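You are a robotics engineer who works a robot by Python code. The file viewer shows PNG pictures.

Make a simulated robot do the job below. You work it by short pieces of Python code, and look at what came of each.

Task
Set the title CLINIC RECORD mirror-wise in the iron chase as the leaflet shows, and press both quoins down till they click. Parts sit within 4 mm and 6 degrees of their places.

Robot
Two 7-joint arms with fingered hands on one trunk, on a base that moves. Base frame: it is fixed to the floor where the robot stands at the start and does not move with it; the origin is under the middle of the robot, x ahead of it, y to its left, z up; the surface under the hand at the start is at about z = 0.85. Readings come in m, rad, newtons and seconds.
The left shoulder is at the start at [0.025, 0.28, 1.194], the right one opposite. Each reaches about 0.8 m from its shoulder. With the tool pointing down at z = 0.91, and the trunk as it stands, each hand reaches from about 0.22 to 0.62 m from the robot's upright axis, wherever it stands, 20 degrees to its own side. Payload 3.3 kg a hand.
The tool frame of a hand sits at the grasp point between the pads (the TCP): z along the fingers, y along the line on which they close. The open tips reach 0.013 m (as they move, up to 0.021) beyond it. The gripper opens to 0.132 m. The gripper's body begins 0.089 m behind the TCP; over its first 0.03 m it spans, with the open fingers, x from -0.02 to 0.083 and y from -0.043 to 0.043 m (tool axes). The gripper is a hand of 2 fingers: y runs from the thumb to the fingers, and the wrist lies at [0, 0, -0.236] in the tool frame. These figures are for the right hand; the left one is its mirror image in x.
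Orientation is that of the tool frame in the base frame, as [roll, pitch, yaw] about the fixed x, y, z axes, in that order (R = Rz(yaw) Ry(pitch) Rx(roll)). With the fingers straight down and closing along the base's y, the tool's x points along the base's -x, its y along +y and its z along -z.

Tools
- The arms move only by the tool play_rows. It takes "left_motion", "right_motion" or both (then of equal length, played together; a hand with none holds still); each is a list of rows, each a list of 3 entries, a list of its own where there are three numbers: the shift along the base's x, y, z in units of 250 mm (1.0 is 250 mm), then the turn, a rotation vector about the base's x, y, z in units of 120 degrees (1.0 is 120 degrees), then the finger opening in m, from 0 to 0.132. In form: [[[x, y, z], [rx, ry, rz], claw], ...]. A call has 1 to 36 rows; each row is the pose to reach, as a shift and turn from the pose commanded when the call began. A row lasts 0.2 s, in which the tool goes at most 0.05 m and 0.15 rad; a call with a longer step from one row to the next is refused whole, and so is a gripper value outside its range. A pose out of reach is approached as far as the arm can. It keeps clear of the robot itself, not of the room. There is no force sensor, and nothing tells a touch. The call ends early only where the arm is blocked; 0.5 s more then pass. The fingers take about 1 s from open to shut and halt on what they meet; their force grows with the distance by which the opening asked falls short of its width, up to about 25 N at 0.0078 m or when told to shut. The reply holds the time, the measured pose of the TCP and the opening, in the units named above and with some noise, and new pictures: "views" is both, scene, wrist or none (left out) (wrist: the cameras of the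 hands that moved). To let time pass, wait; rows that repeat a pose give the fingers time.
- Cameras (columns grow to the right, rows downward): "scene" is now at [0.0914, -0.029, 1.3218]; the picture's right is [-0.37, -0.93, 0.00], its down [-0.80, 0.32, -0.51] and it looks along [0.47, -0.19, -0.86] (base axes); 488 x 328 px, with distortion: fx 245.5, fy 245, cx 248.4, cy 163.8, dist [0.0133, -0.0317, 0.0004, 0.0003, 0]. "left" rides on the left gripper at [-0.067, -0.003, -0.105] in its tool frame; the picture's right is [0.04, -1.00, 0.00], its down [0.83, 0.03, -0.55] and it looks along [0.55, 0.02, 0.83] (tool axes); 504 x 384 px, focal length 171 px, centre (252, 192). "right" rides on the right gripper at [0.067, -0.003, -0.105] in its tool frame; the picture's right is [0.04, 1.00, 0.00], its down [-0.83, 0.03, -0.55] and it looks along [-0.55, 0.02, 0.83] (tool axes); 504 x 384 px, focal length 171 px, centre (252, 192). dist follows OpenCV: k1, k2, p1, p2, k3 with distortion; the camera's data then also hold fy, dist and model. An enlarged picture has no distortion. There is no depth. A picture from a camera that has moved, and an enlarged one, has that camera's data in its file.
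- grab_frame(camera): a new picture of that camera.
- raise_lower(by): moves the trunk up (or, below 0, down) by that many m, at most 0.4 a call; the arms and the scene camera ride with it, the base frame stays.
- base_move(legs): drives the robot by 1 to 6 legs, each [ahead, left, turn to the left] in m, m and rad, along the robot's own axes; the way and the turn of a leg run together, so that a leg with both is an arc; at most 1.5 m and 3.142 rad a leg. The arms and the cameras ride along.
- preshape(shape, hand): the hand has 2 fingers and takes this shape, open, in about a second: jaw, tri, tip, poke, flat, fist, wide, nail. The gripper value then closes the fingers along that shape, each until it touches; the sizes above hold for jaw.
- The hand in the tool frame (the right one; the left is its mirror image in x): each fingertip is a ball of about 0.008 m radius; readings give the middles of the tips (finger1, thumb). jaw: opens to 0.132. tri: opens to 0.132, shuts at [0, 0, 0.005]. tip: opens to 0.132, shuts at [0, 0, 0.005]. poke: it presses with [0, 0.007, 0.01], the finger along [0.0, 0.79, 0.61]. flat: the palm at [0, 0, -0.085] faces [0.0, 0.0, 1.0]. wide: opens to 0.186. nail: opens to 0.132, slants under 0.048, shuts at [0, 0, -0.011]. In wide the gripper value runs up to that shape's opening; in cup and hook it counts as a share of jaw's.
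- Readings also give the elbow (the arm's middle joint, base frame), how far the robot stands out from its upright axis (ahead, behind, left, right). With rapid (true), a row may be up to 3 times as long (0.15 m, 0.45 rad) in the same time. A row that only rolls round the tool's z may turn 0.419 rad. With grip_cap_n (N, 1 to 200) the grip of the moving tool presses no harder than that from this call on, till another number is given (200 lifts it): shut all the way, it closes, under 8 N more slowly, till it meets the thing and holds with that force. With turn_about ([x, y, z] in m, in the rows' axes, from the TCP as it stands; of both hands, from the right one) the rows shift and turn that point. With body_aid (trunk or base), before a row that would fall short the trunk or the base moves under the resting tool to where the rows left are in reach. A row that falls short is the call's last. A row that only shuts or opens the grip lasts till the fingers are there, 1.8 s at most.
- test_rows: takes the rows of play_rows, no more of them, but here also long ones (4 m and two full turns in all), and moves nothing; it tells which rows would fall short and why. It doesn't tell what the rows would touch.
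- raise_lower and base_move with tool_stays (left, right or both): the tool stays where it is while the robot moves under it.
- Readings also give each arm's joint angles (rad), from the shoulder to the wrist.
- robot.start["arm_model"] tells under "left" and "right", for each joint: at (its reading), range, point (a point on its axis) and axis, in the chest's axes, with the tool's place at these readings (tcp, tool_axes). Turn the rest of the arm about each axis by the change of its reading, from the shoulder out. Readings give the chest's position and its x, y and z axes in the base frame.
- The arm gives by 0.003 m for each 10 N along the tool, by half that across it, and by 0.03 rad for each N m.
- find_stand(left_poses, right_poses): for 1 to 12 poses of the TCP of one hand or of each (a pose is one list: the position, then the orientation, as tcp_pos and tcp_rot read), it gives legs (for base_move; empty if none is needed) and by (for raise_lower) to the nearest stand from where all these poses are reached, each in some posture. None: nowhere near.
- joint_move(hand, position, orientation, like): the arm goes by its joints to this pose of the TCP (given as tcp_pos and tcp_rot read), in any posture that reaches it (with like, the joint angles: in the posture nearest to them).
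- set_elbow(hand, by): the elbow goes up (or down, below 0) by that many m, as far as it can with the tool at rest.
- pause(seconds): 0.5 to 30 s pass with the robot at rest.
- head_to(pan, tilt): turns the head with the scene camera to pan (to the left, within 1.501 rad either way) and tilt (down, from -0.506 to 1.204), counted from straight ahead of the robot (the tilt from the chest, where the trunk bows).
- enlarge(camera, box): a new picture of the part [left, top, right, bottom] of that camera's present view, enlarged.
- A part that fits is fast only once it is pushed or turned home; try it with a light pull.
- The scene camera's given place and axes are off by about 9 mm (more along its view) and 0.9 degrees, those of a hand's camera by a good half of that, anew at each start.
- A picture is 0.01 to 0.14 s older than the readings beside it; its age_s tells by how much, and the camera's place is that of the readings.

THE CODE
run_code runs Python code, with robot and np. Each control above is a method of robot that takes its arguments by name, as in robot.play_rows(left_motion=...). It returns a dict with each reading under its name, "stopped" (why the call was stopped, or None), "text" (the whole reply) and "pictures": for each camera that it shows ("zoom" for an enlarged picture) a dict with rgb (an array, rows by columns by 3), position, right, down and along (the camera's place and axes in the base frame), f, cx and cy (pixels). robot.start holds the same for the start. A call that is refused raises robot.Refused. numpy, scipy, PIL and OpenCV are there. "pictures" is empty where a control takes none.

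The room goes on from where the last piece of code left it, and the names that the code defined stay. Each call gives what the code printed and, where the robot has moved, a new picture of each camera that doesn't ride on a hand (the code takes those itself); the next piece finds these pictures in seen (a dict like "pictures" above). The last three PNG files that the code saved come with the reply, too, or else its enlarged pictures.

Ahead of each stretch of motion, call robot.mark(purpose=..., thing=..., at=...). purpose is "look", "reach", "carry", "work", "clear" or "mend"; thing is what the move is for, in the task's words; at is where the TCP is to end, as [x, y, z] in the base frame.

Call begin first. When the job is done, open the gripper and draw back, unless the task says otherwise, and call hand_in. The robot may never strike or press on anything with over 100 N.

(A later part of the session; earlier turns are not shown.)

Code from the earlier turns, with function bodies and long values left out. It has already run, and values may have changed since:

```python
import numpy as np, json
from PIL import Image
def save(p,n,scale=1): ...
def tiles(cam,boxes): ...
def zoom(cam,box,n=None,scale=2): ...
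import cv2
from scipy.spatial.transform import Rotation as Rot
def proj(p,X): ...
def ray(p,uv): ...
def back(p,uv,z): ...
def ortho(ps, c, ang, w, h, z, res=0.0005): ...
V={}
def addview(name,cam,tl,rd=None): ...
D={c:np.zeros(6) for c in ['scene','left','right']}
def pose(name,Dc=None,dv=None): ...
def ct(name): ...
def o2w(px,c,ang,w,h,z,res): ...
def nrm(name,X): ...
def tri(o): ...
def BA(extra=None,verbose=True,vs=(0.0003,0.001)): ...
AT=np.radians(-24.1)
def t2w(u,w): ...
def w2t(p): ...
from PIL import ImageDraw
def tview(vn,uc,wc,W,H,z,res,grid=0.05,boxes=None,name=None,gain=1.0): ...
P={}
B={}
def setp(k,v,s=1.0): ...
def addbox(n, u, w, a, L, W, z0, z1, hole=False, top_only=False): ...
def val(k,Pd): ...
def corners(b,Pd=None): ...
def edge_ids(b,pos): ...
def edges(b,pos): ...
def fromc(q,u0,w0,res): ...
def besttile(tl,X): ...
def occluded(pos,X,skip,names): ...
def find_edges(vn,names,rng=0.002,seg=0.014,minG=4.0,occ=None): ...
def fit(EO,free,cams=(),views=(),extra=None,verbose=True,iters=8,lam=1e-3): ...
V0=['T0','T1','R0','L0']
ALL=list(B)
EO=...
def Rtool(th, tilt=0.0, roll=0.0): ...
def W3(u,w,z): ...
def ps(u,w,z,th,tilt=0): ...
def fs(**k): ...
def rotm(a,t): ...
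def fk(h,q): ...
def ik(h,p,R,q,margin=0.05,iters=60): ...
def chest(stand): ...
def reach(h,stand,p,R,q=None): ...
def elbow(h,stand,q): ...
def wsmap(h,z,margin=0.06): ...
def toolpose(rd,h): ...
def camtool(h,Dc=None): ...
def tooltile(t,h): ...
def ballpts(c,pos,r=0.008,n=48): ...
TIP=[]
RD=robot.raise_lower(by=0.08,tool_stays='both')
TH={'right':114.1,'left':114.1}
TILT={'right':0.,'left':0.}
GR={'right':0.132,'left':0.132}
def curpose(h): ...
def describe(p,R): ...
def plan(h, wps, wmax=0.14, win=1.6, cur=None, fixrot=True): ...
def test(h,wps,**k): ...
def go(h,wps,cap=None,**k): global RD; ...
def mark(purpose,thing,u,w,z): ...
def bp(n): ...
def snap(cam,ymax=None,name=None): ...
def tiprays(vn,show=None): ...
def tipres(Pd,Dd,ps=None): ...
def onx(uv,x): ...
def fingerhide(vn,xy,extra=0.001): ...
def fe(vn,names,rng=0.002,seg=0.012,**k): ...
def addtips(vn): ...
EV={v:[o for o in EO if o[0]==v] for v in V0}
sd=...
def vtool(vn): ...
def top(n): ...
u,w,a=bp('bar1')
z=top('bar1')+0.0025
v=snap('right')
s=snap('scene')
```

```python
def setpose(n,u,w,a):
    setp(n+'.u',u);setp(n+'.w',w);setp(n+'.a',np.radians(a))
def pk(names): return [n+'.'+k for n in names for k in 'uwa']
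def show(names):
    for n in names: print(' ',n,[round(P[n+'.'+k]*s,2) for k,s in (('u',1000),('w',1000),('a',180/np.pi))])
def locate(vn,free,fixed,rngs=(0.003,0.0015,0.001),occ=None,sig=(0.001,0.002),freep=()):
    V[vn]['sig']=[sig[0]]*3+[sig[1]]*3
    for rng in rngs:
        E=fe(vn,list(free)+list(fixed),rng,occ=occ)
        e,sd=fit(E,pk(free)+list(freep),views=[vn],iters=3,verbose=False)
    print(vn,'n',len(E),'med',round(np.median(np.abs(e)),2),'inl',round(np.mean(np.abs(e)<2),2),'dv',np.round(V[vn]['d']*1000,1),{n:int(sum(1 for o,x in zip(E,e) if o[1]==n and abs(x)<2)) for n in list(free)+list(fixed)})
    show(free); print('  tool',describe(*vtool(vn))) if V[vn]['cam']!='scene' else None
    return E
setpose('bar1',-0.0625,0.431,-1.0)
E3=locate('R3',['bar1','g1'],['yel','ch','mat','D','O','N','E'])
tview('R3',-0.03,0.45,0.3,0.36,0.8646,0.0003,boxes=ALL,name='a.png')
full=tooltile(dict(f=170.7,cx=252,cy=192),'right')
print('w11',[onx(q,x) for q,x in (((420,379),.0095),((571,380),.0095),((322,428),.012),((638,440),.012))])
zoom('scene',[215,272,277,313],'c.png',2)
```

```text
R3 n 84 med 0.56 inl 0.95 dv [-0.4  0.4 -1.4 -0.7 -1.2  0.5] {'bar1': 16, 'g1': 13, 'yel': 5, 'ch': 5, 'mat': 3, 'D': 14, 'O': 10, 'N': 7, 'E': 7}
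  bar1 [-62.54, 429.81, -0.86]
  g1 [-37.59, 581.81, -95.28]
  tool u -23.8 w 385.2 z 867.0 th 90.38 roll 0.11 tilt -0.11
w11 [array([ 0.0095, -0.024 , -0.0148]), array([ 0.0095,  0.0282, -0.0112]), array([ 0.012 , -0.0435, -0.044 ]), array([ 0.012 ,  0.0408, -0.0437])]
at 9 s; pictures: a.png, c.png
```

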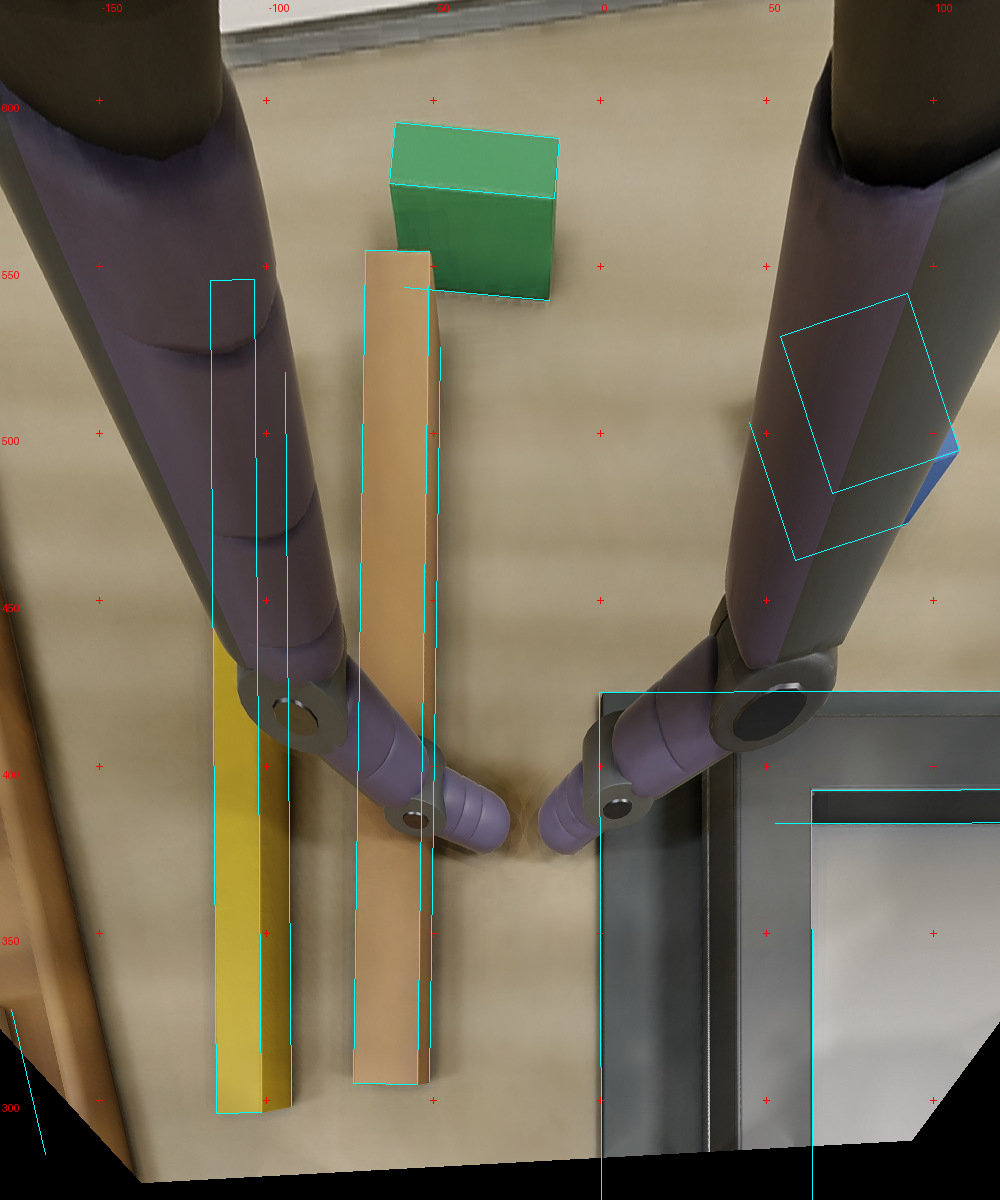

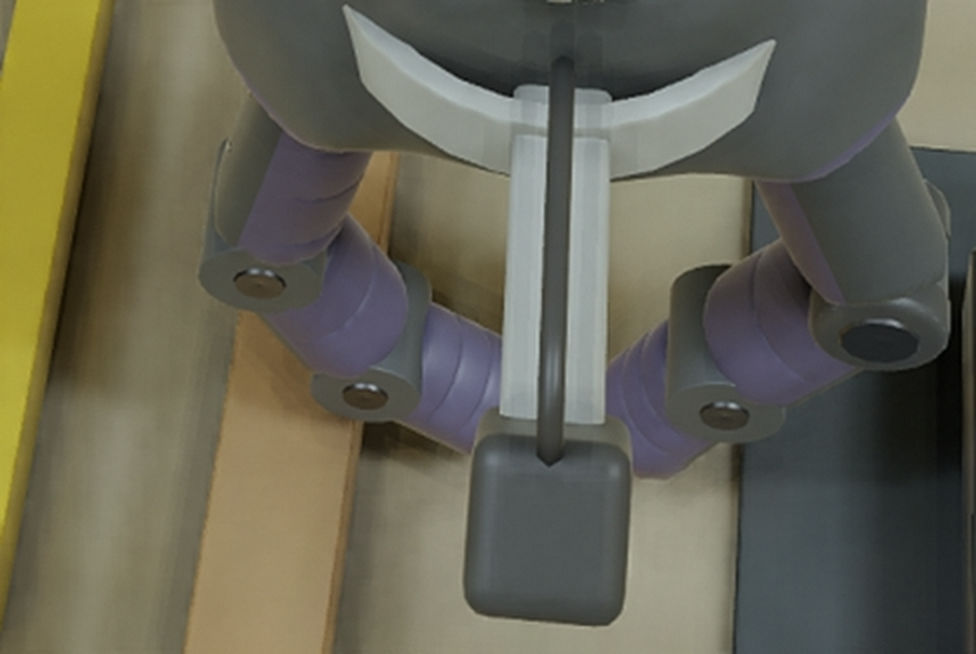

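```python
def plan(h,wps,wmax=0.14,win=1.6,cur=None,fixrot=True):
    # wps: (u,w,z,th,tilt,grip,speed m/row[,min rows]); None keeps the value before; grip steps at the start of its leg
    p0,R0=cur or curpose(h); y=R0[:,1]; th=np.degrees(np.arctan2(y[1],y[0])-AT); th+=360*round((TH[h]-th)/360)
    err=Rot.from_matrix(Rtool(np.radians(th),np.radians(TILT[h])).T@R0).as_rotvec()
    S=[np.r_[w2t(p0),p0[2],th,TILT[h],GR[h]]]; T=[0.]
    for wp in wps:
        s=np.array([S[-1][i] if wp[i] is None else wp[i] for i in range(6)],float); d=s-S[-1]
        T.append(T[-1]+max(np.linalg.norm(d[:3])/wp[6],np.radians(np.hypot(d[3],d[4]))/wmax,wp[7] if len(wp)>7 else 0.3)); S.append(s)
    S=np.array(S); n=int(np.ceil(T[-1]+win-1e-6)); rows=[]; prev=np.zeros(3)
    for k in range(1,n+1):
        t=k/n*(T[-1]+win); tt=t-np.linspace(0,win,21)
        s=np.array([np.interp(tt,T,S[:,i]).mean() for i in range(6)]); a=min(1,k/max(1,min(n,6))) if fixrot else 0
        g=S[min(len(T)-1,max(1,int(np.searchsorted(T,t-win))))][5]
        R=Rtool(np.radians(s[3]),np.radians(s[4]))@Rot.from_rotvec((1-a)*err).as_matrix()
        rv=Rot.from_matrix(R@R0.T).as_rotvec(); an=np.linalg.norm(rv)
        if an>1e-6: rv=min([rv*(an+2*np.pi*j)/an for j in (-1,0,1)],key=lambda v:np.linalg.norm(v-prev))
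        prev=rv
        rows.append([[float(v) for v in (W3(*s[:3])-p0)/0.25],[float(v) for v in rv/np.radians(120)],float(np.clip(g,0,0.132))])
    return rows,S[-1]
def grip(h,g,cap=None):
    global RD
    kw={} if cap is None else dict(grip_cap_n=cap); t0=RD['clock']
    RD=robot.play_rows(**{h+'_motion':[[[0,0,0],[0,0,0],float(g)]]},**kw); GR[h]=g
    print('grip',g,'->',RD[h+'_width'],RD[h+'_fingertips'],'dt',round(RD['clock']-t0,1),RD['stopped'],'|',describe(*curpose(h)))
u,w,a=bp('bar1'); z=top('bar1')-0.0003
mark('mend','top bar',u,w,z)
N_=None
wps=[(N_,N_,0.888,N_,0,N_,0.012),(u+0.0005,w,0.895,a+90,0,0.028,0.02),(N_,N_,0.882,N_,0,N_,0.01,2),(N_,N_,z,N_,0,N_,0.007)]
rows,s=plan('right',wps,cur=vtool('R3')); print(np.round([[*(np.array(r[0])*250),r[2]*1000] for r in rows],1))
go('right',wps,cur=vtool('R3'))
v=snap('right'); locate(v,['bar1'],['yel','ch','mat','D','O','N','E','g1'])
zoom('right',[189,140,315,236],'b.png',2)
```

```text
[[ 0.   0.   3.8 11. ]
 [ 0.4  0.1 13.9 11. ]
 [ 8.8  2.6 21.4 11. ]
 [26.5  7.8 24.3 28. ]
 [44.9 13.3 26.5 28. ]
 [55.3 16.4 24.9 28. ]
 [56.3 16.7 19.  28. ]
 [56.3 16.7 12.4 28. ]
 [56.3 16.7  5.5 28. ]
 [56.3 16.7 -0.5 28. ]
 [56.3 16.7 -2.7 28. ]]
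11 rows; stopped: None | aim [-62.  429.8 864.3] 89.14 | at u -61.9 w 430.2 z 865.0 th 89.11 roll -0.29 tilt 0.17 | width 0.0289
  read u -63.2 w 429.1 z 865.0 th 89.14 roll -0.38 tilt -0.11 q [1.641, 0.037, -2.169, 1.34, -0.991, 0.182, 1.775] tips [[-0.0003, 0.0224, 0.0053], [-0.0009, -0.0225, 0.0056]]
R5 n 72 med 0.77 inl 0.85 dv [-0.5  0.4 -1.2  2.1 -0.6  1.6] {'bar1': 8, 'yel': 3, 'ch': 1, 'mat': 3, 'D': 13, 'O': 7, 'N': 5, 'E': 8, 'g1': 13}
  bar1 [-62.18, 429.83, -0.8]
  tool u -62.4 w 429.5 z 863.8 th 89.20 roll -0.41 tilt 0.19
at 12 s; pictures: scene, b.png
```

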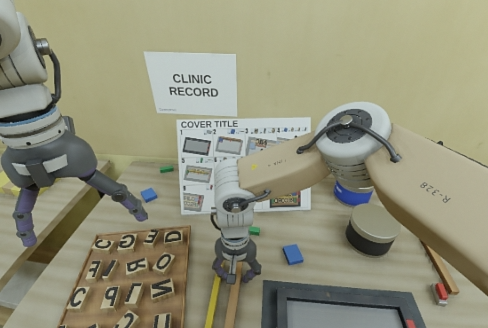

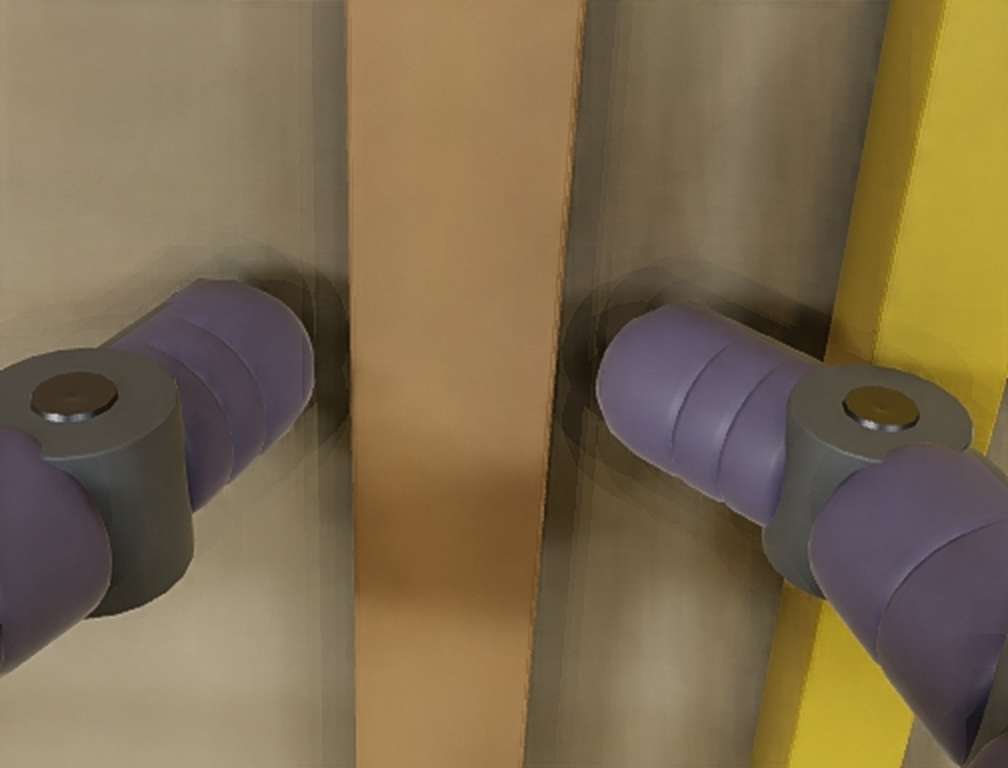

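```python
E5=fe('R5',['bar1','yel','ch','mat','D','O','N','E','g1'],0.001)
grip('right',0.0,cap=6)
v=snap('right'); locate(v,['bar1'],['yel','ch','mat','D','O','N','E','g1'])
zoom('right',[189,140,315,236],'b.png',2)
```

```text
grip 0.0 -> 0.0166 [[-0.0006, 0.0162, 0.0051], [0.0008, -0.0152, 0.0055]] dt 1.1 None | u -61.7 w 430.1 z 864.9 th 89.09 roll -0.28 tilt 0.17
R6 n 71 med 0.79 inl 0.83 dv [-0.5  0.4 -1.2  2.1 -0.7  1.7] {'bar1': 8, 'yel': 2, 'ch': 1, 'mat': 3, 'D': 13, 'O': 6, 'N': 5, 'E': 8, 'g1': 13}
  bar1 [-63.1, 429.88, -0.84]
  tool u -62.2 w 429.4 z 863.7 th 89.18 roll -0.41 tilt 0.18
at 13 s; pictures: scene, b.png
```

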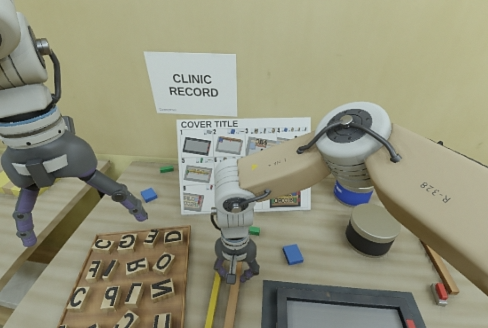

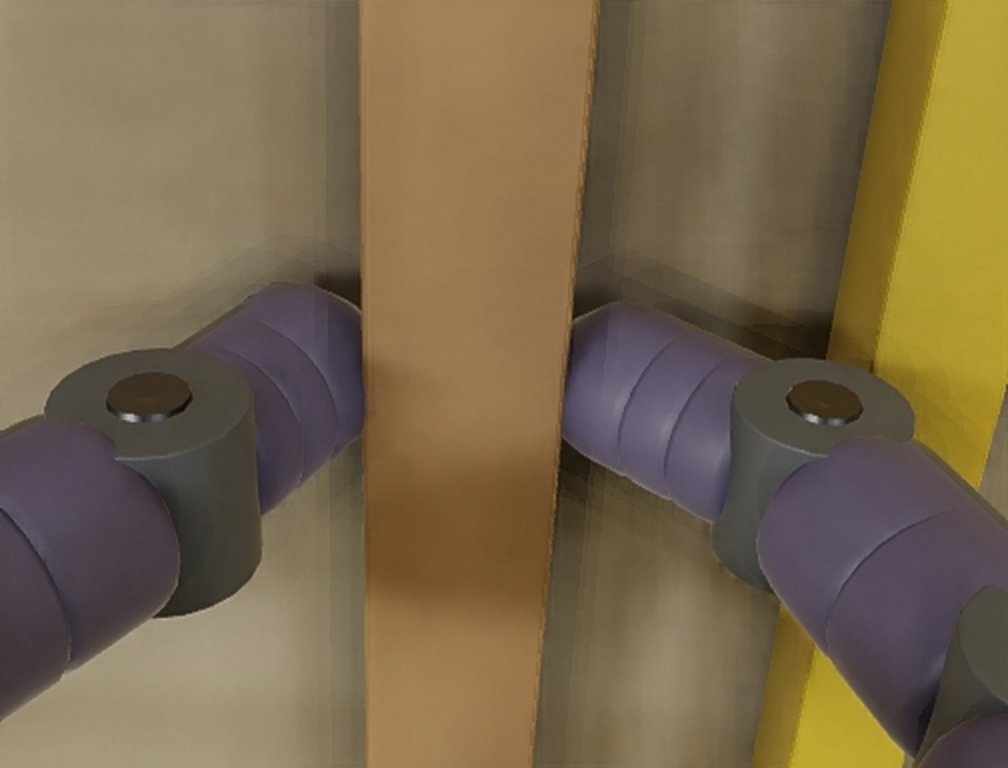

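```python
addtips('R5'); addtips('R3')
STAT=[n for n in ALL if n!='bar1']
B['bar1b']=dict(B['bar1'],u='bar1b.u',w='bar1b.w',a='bar1b.a'); setpose('bar1b',-0.0623,0.4298,-0.83)
held_tmp=bp('bar1'); setpose('bar1',-0.0239,0.3849,0.29)
for v in ('R3','R5'):
    V[v]['sig']=[.0004]*3+[.001]*3; EV[v]=fe(v,STAT+['bar1b'],0.001,seg=0.008)
e,sd=fit(sum(EV.values(),[]),list(P),cams=list(D),views=list(EV),extra=tipres,iters=3)
print({k:round(v*1000,2) for k,v in P.items() if '.' not in k},sd['zt']); print(np.round(tipres(P,D)*0.7,1))
k=0
for v in EV: print(v,np.round(V[v]['d']*1000,1),np.median(np.abs(e[k:k+len(EV[v])]))); k+=len(EV[v])
show(['ch','bl1','bar1b'])
B['bar1c']=dict(B['bar1'],u='bar1c.u',w='bar1c.w',a='bar1c.a'); setpose('bar1c',*held_tmp)
locate('R6',['bar1c'],['yel','ch','mat','D','O','N','E','g1'],rngs=(0.0015,0.001))
tview('R6',-0.03,0.45,0.3,0.36,top('bar1'),0.0003,boxes=STAT+['bar1c'],name='a.png')
```

```text
n 2242 med 0.26 inl 0.96
scene [  7.2   1.  -18.5   1.4   5.6  -5.3] +- [0.6 0.5 0.6 0.8 1.2 1.2]
left [-0.5 -0.8  5.9 -6.3  0.5 -5.2] +- [0.4 0.4 0.6 1.2 1.3 1.5]
right [ 5.  -2.  -9.5 -2.6  0.1 -8. ] +- [0.2 0.3 0.6 0.6 1.  1.3]
{'zt': 849.92, 'ztray': 3.9, 'hL': 20.99, 'hF': 15.28, 'LL': 49.47, 'LS': 49.63, 'Lbar': 249.54, 'zmat': 1.6, 'zbed': 7.4, 'zch': 22.37, 'hQ': 16.01, 'hB': 29.0, 'WC': 29.78, 'WG': 40.66, 'WE': 26.91, 'WD': 38.14, 'WF': 22.66, 'WI': 13.71, 'WR': 31.56, 'WO': 33.83, 'WP': 28.71, 'WL': 25.15, 'WN': 36.01, 'WU': 34.92, 'Wg': 18.44, 'Wbl': 40.08, 'Wy': 13.36, 'Wbar': 19.31, 'LQ': 48.93, 'WQ': 17.94, 'chH': 155.28, 'chW': 251.86, 'matH': 251.01, 'matW': 361.78, 'rtip': 8.34} 0.0006937273849811303
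[-0.8 -0.3 -0.   0.1  0.1  0.6 -0.5 -0.1  0.2  0.2  0.4  0.8  0.6  0.7
  0.6  0.2 -0.2 -0.1 -0.7 -0.3 -0.1 -0.   0.3  0.9 -0.7 -0.6 -0.5 -0.4
 -0.4 -0.2 -0.1 -0.  -0.1  0.1 -0.4 -0.7 -0.6 -0.4 -0.2  0.1  0.   0.1
  0.1  0.   0.1  0.1  0.2  0.1  0.1  0.3  0.  -0.1  0.   0.1  0.1  0.2
  0.2  0.2  0.2  0.3  0.2  0.3  0.3 -0.   0.1  0.1  0.   0.1  0.4]
T0 [-0.3 -0.   0.3 -0.1  0.1 -0.2] 0.21213848333376467
T1 [ 0.1 -0.1 -0.1  0.1 -0.1  0.1] 0.21014311395299184
R0 [-0.1  0.   0.6  0.1  1.1 -0.8] 0.28901507242100705
L0 [ 0.3 -0.9 -0.3 -0.7 -0.1  0.6] 0.2709804348835458
R2 [ 0.1  0.2  0.6 -0.1  0.   0.8] 0.3340787389993168
S1 [ 0.2  0.1  0.  -0.2  0.   0.1] 0.22852857034239518
R3 [-0.2  0.2 -0.6 -1.  -1.   0.2] 0.5706538244587922
R5 [-0.1  0.5 -0.5  1.   0.1  0.4] 0.4967010585211609
  ch [184.2, 310.53, 0.12]
  bl1 [81.18, 511.82, 18.46]
  bar1b [-62.18, 429.96, -0.91]
R6 n 71 med 0.61 inl 0.92 dv [-0.2  0.7 -0.4 -0.   0.1  0.1] {'bar1c': 8, 'yel': 3, 'ch': 1, 'mat': 3, 'D': 14, 'O': 8, 'N': 8, 'E': 7, 'g1': 13}
  bar1c [-63.09, 430.26, -0.97]
  tool u -62.3 w 429.7 z 864.5 th 89.09 roll -0.28 tilt 0.17
at 13 s; pictures: a.png
```

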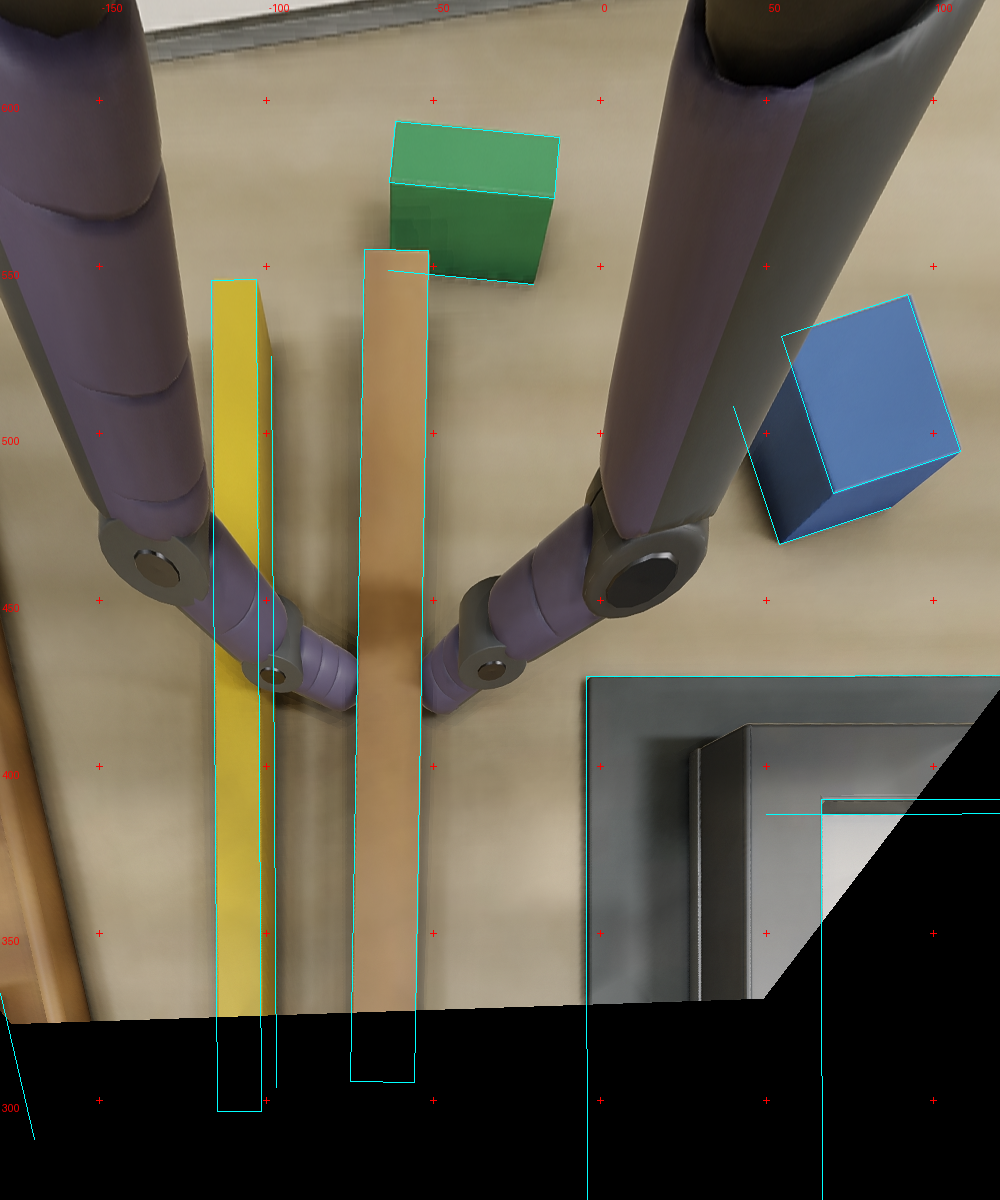

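```python
def boxframe(b,Pd=None):
    if isinstance(b,str): b=B[b]
    Pd=Pd or P; g=lambda k: (val(b[k],Pd) if isinstance(b[k],str) else b[k]) if k in b else 0.
    a=AT+g('a')-np.pi/2; c,s=np.cos(a),np.sin(a); R=np.array([[c,-s,0],[s,c,0],[0,0,1]])
    if 'tx' in b: R=R@rotm([1,0,0],g('tx'))@rotm([0,1,0],g('ty'))
    return W3(g('u'),g('w'),g('z1')+g('dz')),R,(g('W'),g('L'),g('z1')-g('z0'))
_U=np.array([[-.5,.5,0],[.5,.5,0],[.5,-.5,0],[-.5,-.5,0]]); _U=np.vstack([_U,_U-[0,0,1]])
def corners(b,Pd=None):
    o,R,d=boxframe(b,Pd); return o+(_U*d)@R.T
def set6(n,o,R,sig=(1,1,1,1,1,1)):
    b=B[n]
    for k in ('u','w','a','dz','tx','ty'): b[k]=n+'.'+k
    a,tx,ty=Rot.from_matrix(R).as_euler('ZXY'); u,w=w2t(o); a=(a-AT+np.pi/2+np.pi)%(2*np.pi)-np.pi
    for k,v,s in zip(('u','w','a','dz','tx','ty'),(u,w,a,o[2]-val(b['z1'],P),tx,ty),sig): setp(n+'.'+k,v,s)
def flat(n,u,w,a,base='zt+zbed'):
    b=B[n]; hk=b['z1'].split('+')[-1]
    for k in ('dz','tx','ty'): b.pop(k,None)
    b['z0']=base; b['z1']=base+'+'+hk; setpose(n,u,w,a)
def chpos(s,t):
    o,R,d=boxframe('ch'); return w2t(o+R@np.array([s-d[0]/2,d[1]/2-t,0]))
def chloc(n):
    o,R,d=boxframe('ch'); q=R.T@(boxframe(n)[0]-o); return q[0]+d[0]/2,d[1]/2-q[1],(np.degrees(P[n+'.a']-P['ch.a'])+90)%180-90
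ROLL={'right':0.,'left':0.}
def Rs(s): return Rtool(*np.radians(s[3:6]))
KEYS=['u','w','z','th','tilt','roll','g']
def state(h,p,R):
    a,ty,rx=Rot.from_matrix(Rtool(0).T@R).as_euler('ZYX',degrees=True); th=-a; th+=360*round((TH[h]-th)/360)
    return np.r_[w2t(p),p[2],th,ty,rx,GR[h]]
def plan(h,wps,wmax=0.14,win=1.6,cur=None):
    p0,R0=cur or curpose(h); S=[state(h,p0,R0)]; T=[0.]
    for wp in wps:
        s=np.array([wp.get(k,S[-1][i]) for i,k in enumerate(KEYS)],float); d=s-S[-1]
        T.append(T[-1]+max(np.linalg.norm(d[:3])/wp.get('v',0.04),np.radians(np.linalg.norm(d[3:6]))/wmax,wp.get('n',0.3))); S.append(s)
    S=np.array(S); n=int(np.ceil(T[-1]+win-1e-6)); rows=[]; prev=np.zeros(3)
    for k in range(1,n+1):
        t=k/n*(T[-1]+win); tt=t-np.linspace(0,win,21)
        s=np.array([np.interp(tt,T,S[:,i]).mean() for i in range(6)])
        g=S[min(len(T)-1,max(1,int(np.searchsorted(T,t-win))))][6]
        rv=Rot.from_matrix(Rs(s)@R0.T).as_rotvec(); an=np.linalg.norm(rv)
        if an>1e-6: rv=min([rv*(an+2*np.pi*j)/an for j in (-1,0,1)],key=lambda v:np.linalg.norm(v-prev))
        prev=rv
        rows.append([[float(v) for v in (W3(*s[:3])-p0)/0.25],[float(v) for v in rv/np.radians(120)],float(np.clip(g,0,0.132))])
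    return rows,S[-1]
def describe(p,R):
    a,ty,rx=Rot.from_matrix(Rtool(0).T@R).as_euler('ZYX',degrees=True)
    return 'u %.1f w %.1f z %.1f th %.2f tilt %.2f roll %.2f'%(*(w2t(p)*1000),p[2]*1000,(-a)%360,ty,rx)
def go(h,wps,cap=None,**k):
    global RD
    rows,s=plan(h,wps,**k); kw={} if cap is None else dict(grip_cap_n=cap)
    RD=robot.play_rows(**{h+'_motion':rows},**kw); TH[h],GR[h]=s[3],s[6]
    print(len(rows),'rows; stopped:',RD['stopped'],'| aim',np.round(s[:3]*1000,1),np.round(s[3:6],2),'| at',describe(*curpose(h)),'| width',RD[h+'_width'])
    print('  q',RD[h+'_joint angles'],'tips',RD[h+'_fingertips'],'t',RD['clock'])
    if RD['stopped']: print(RD['text'])
    return RD
def test(h,wps,**k):
    rows,s=plan(h,wps,**k); r=robot.test_rows(**{h+'_motion':rows}); print(len(rows),'rows:',r['text'].split('\n'+h+' fingertips')[0]); return 'every row is in reach' in r['text']
HELD={}
def hold(h,n,vn):
    p,R=vtool(vn); o,Rb,d=boxframe(n); HELD[h]=(n,R.T@(o-p),R.T@Rb); print('  in hand',np.round(HELD[h][1]*1000,2))
def toolfor(h,u,w,ztop,a,thnear):
    n,oh,Rh=HELD[h]; Rb=rotm([0,0,1],AT+np.radians(a)-np.pi/2); R=Rb@Rh.T; p=W3(u,w,ztop)-R@oh
    s=state(h,p,R); s[3]+=360*round((thnear-s[3])/360); return dict(zip(KEYS[:6],map(float,s[:6])))
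setpose('bar1',*bp('bar1c')); hold('right','bar1','R6')
ZBED=val('zt+zbed',P); cha=bp('ch')[2]
u,w=chpos(P['chW']/2,0.027+P['Wbar']/2)
tg=toolfor('right',u,w,val('zt+zch',P)+P['hF']+0.008,cha+90,180); print(tg)
wps=[dict(z=0.885,v=0.009),dict(z=0.915,u=-0.04,w=0.425,th=94,v=0.02),dict(tg,z=0.915),dict(tg,v=0.012)]
if test('right',wps,cur=vtool('R6')):
    mark('carry','top bar',u,w,ZBED+P['hF'])
    go('right',wps,cur=vtool('R6'))
    v=snap('right'); save(robot.grab_frame(camera='right')['pictures']['right'],'a.png',2)
```

```text
in hand [-0.58  0.83 -0.72]
{'u': 0.1846880589700392, 'w': 0.3523469260504005, 'z': 0.8948626025974897, 'th': 180.18308615576146, 'tilt': 0.1748090117960257, 'roll': -0.27564584220027083}
19 rows: every row is in reach
19 rows; stopped: None | aim [184.7 352.3 894.9] [ 1.8018e+02  1.7000e-01 -2.8000e-01] | at u 184.1 w 352.5 z 895.7 th 180.05 tilt 0.20 roll -0.43 | width 0.0158
  q [1.728, 0.894, -2.155, 2.37, -1.166, -0.258, 0.243] tips [[-0.0006, 0.0162, 0.0051], [0.0008, -0.0152, 0.0055]] t 17.4
at 17 s; pictures: scene, a.png
```

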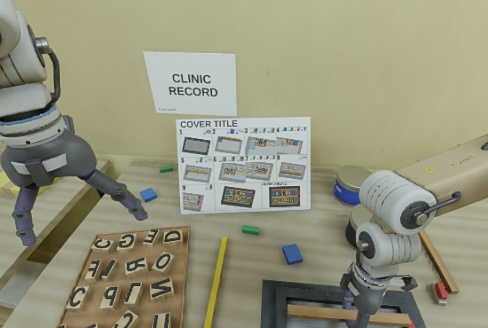

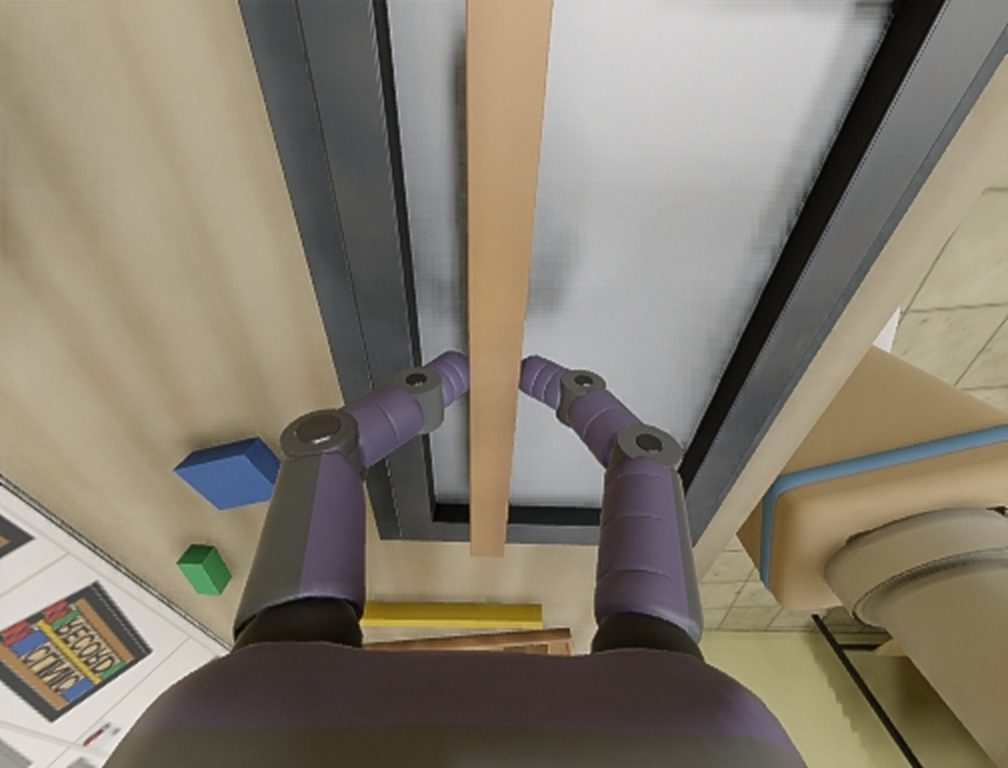

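```python
LF2=[zoom('scene',[245,168,327,223],'a.png',3),zoom('scene',[240,118,322,173]),zoom('scene',[240,145,322,200]),zoom('scene',[200,168,282,223])]
Image.fromarray(np.vstack([np.hstack([LF2[1]['rgb'],LF2[2]['rgb']])])).resize((1952,654),Image.LANCZOS).save('b.png')
s=snap('scene')
def predict(h,vn):
    n,oh,Rh=HELD[h]; p,R=vtool(vn); set6(n,p+R@oh,R@Rh,sig=(.001,.001,.01,.001,.03,.03)); return n
def k6(n): return [n+'.'+k for k in ('dz','tx','ty')]
locate(v,[],['ch','mat','bl1','g1','yel'],occ=[])
predict('right',v); print(chloc('bar1'))
for rng in (0.002,0.001):
    E=fe(v,['bar1','ch','mat','bl1','g1','yel'],rng)+fe(s,['bar1','ch','mat','bl1','g1','yel','bar2','q2'],rng)
    e,sd=fit(E,pk(['bar1'])+k6('bar1'),views=[v,s],iters=3)
print(chloc('bar1'),P['chW']/2,[(k,round(P[k]*1000,2),round(sd[k]*1000,2)) for k in sd],describe(*vtool(v)))
hold('right','bar1',v)
tview(s,0.185,0.35,0.32,0.12,top('bar1')+P['bar1.dz'],0.0002,boxes=['bar1','ch'],name='c.png')
```

```text
R7 n 45 med 0.37 inl 0.93 dv [-0.3 -0.2 -0.9  1.4 -0.9 -1. ] {'ch': 11, 'mat': 5, 'bl1': 9, 'g1': 11, 'yel': 6}
  tool u 184.2 w 352.5 z 894.9 th 179.99 tilt 0.10 roll -0.41
(np.float64(0.12546396614637018), np.float64(0.03653616170957228), np.float64(89.8112593161523))
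n 175 med 0.21 inl 0.97
n 175 med 0.18 inl 0.99
(np.float64(0.1259490902930436), np.float64(0.03693816445365139), np.float64(89.86790224732198)) 0.12592776245825446 [('bar1.u', 184.13, np.float64(0.2)), ('bar1.w', 351.23, np.float64(0.1)), ('bar1.a', 1570.63, np.float64(1.11)), ('bar1.dz', 30.78, np.float64(0.21)), ('bar1.tx', -9.22, np.float64(2.1)), ('bar1.ty', -7.83, np.float64(13.07))] u 184.3 w 352.4 z 894.8 th 180.00 tilt 0.10 roll -0.39
  in hand [-0.14  1.14 -1.14]
at 17 s; pictures: a.png, b.png, c.png
```

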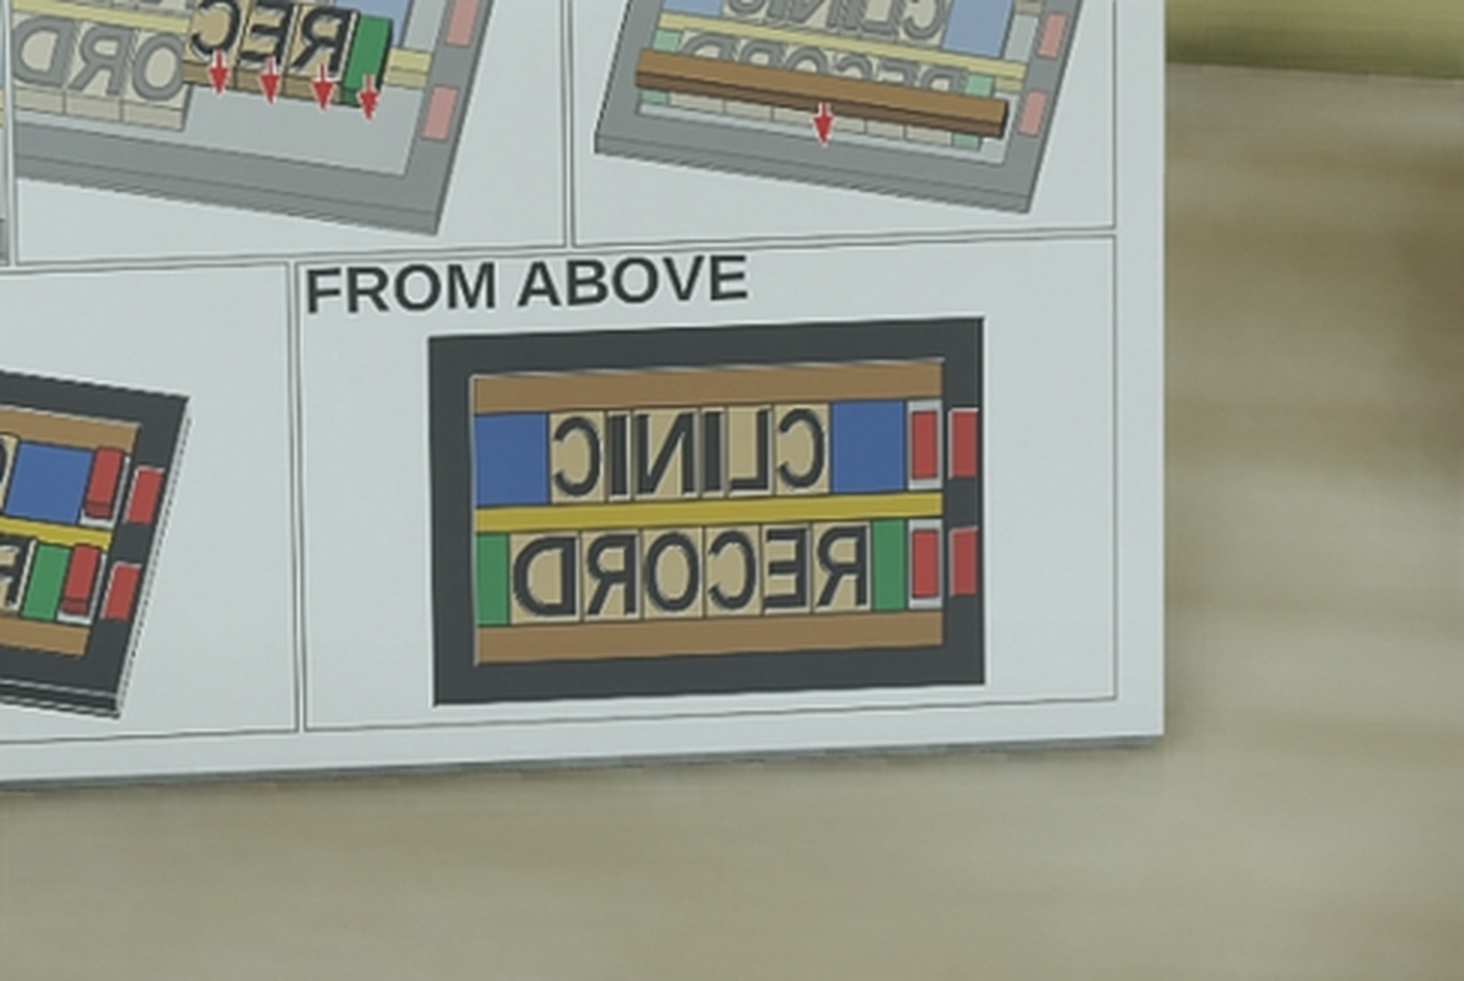

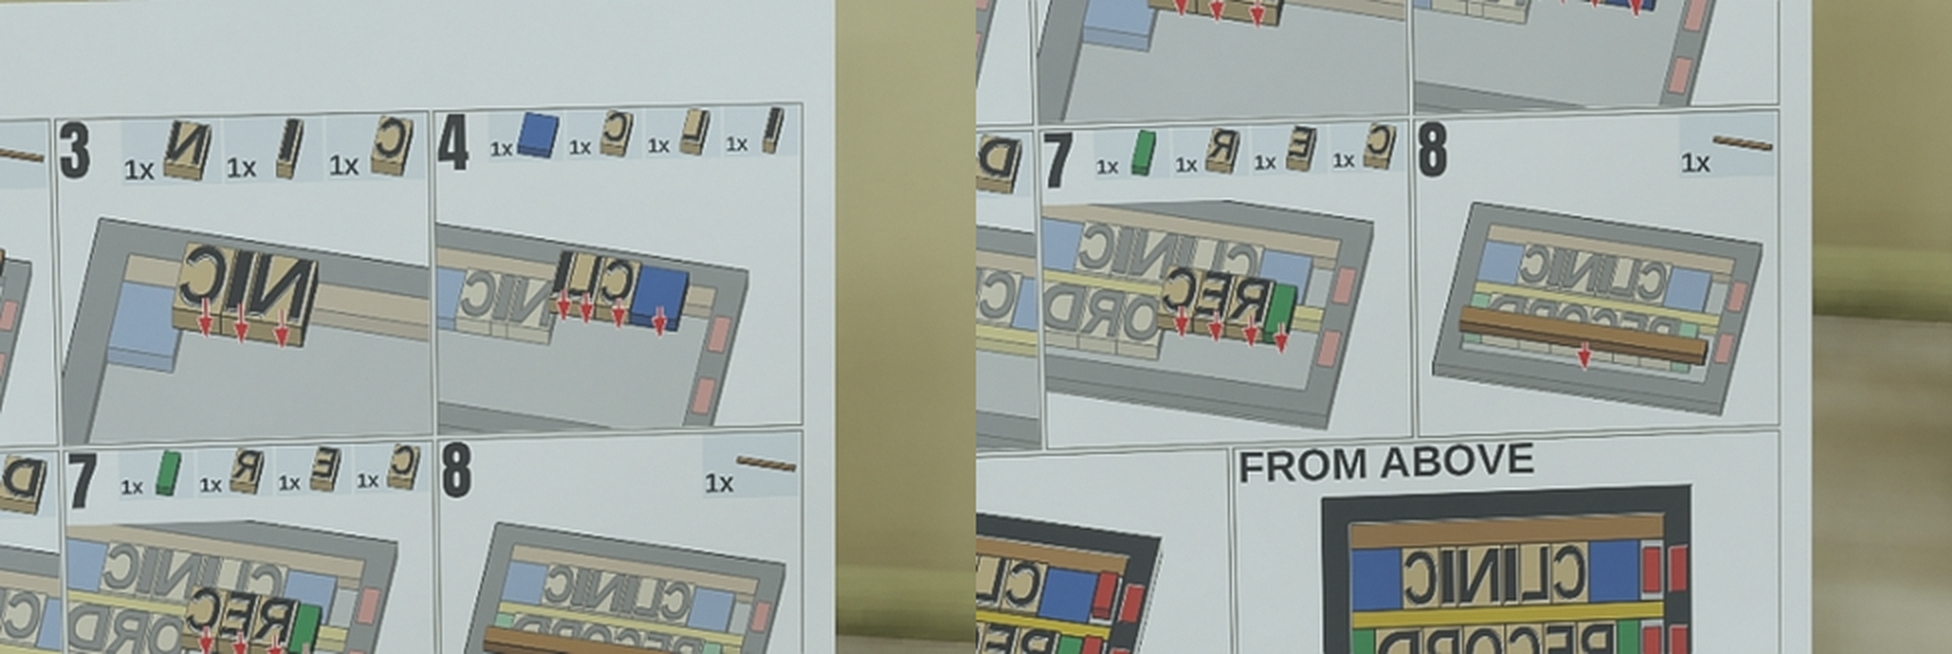

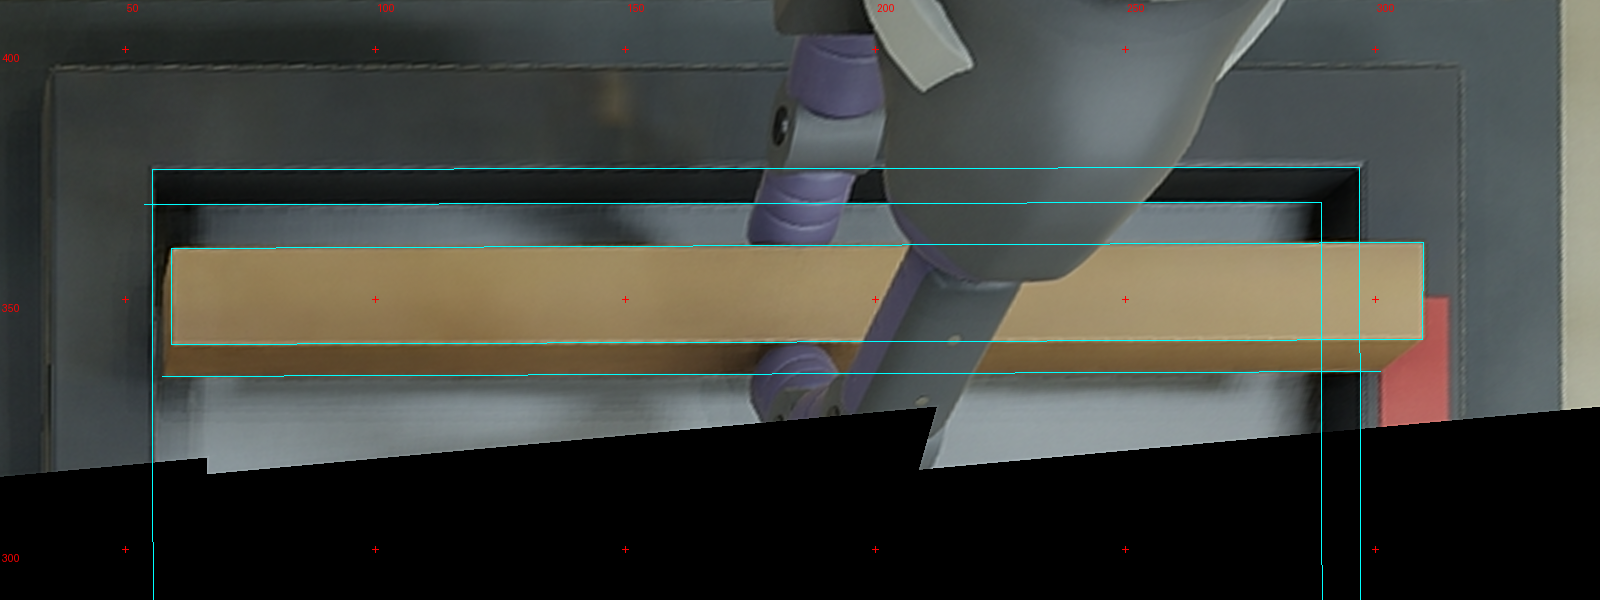

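```python
src=np.float32([(428,337),(983,317),(985,684),(434,706)])/3-0.333; OW,OH=296.,199.3; k=5
Hm=cv2.getPerspectiveTransform(src,np.float32([(0,0),(OW*k,0),(OW*k,OH*k),(0,OH*k)]))
im=Image.fromarray(cv2.warpPerspective(LF2[0]['rgb'],Hm,(int(OW*k),int(OH*k)),flags=cv2.INTER_CUBIC)); d=ImageDraw.Draw(im)
for x in range(0,261,10): d.line([(22+x)*k,60,(22+x)*k,100],fill=(255,255,0)); d.text(((22+x)*k,45),str(x),fill=(255,255,0))
for y in range(0,161,10): d.line([60,(22+y)*k,100,(22+y)*k],fill=(255,255,0)); d.text((35,(22+y)*k),str(y),fill=(255,255,0))
im.save('c.png')
u,w=chpos(P['chW']/2,0.027+P['Wbar']/2)
p,R=vtool(v); st=state('right',p,R)
go('right',[dict(u=st[0]+u-P['bar1.u'],z=st[2]-(P['bar1.dz']-P['zbed'])+0.0005,th=st[3]+0.1,v=0.005)],cur=(p,R))
v=snap('right'); s=snap('scene')
locate(v,[],['ch','mat','bl1','g1','yel'],occ=[]); predict('right',v)
for rng in (0.002,0.001):
    E=fe(v,['bar1','ch','mat','bl1','g1','yel'],rng)+fe(s,['bar1','ch','mat','bl1','g1','yel','bar2','q2'],rng)
    e,sd=fit(E,pk(['bar1'])+k6('bar1'),views=[v,s],iters=3)
print(chloc('bar1'),P['chW']/2,[(k,round(P[k]*1000,2)) for k in sd],describe(*vtool(v)))
tview(s,0.185,0.35,0.32,0.12,top('bar1')+P['bar1.dz'],0.0002,name='b.png')
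```

```text
7 rows; stopped: None | aim [184.3 352.4 872. ] [ 1.801e+02  1.000e-01 -3.900e-01] | at u 184.3 w 352.6 z 873.3 th 180.01 tilt 0.15 roll -0.47 | width 0.0158
  q [1.649, 0.883, -2.168, 2.313, -1.122, -0.319, 0.192] tips [[-0.0006, 0.0162, 0.0051], [0.0008, -0.0152, 0.0055]] t 19.1
R9 n 41 med 0.41 inl 0.98 dv [-0.5  0.6 -0.9  0.6 -1.  -1.9] {'ch': 13, 'mat': 1, 'bl1': 11, 'g1': 15, 'yel': 0}
  tool u 183.9 w 352.1 z 872.5 th 179.90 tilt 0.10 roll -0.43
n 164 med 0.21 inl 0.98
n 164 med 0.19 inl 1.0
(np.float64(0.12586309049878833), np.float64(0.037261864109317075), np.float64(89.78648474261456)) 0.12592776245825446 [('bar1.u', 184.05), ('bar1.w', 350.91), ('bar1.a', 1569.21), ('bar1.dz', 8.47), ('bar1.tx', -8.3), ('bar1.ty', -2.64)] u 183.9 w 352.0 z 872.5 th 179.91 tilt 0.10 roll -0.42
at 19 s; pictures: scene, c.png, b.png
```

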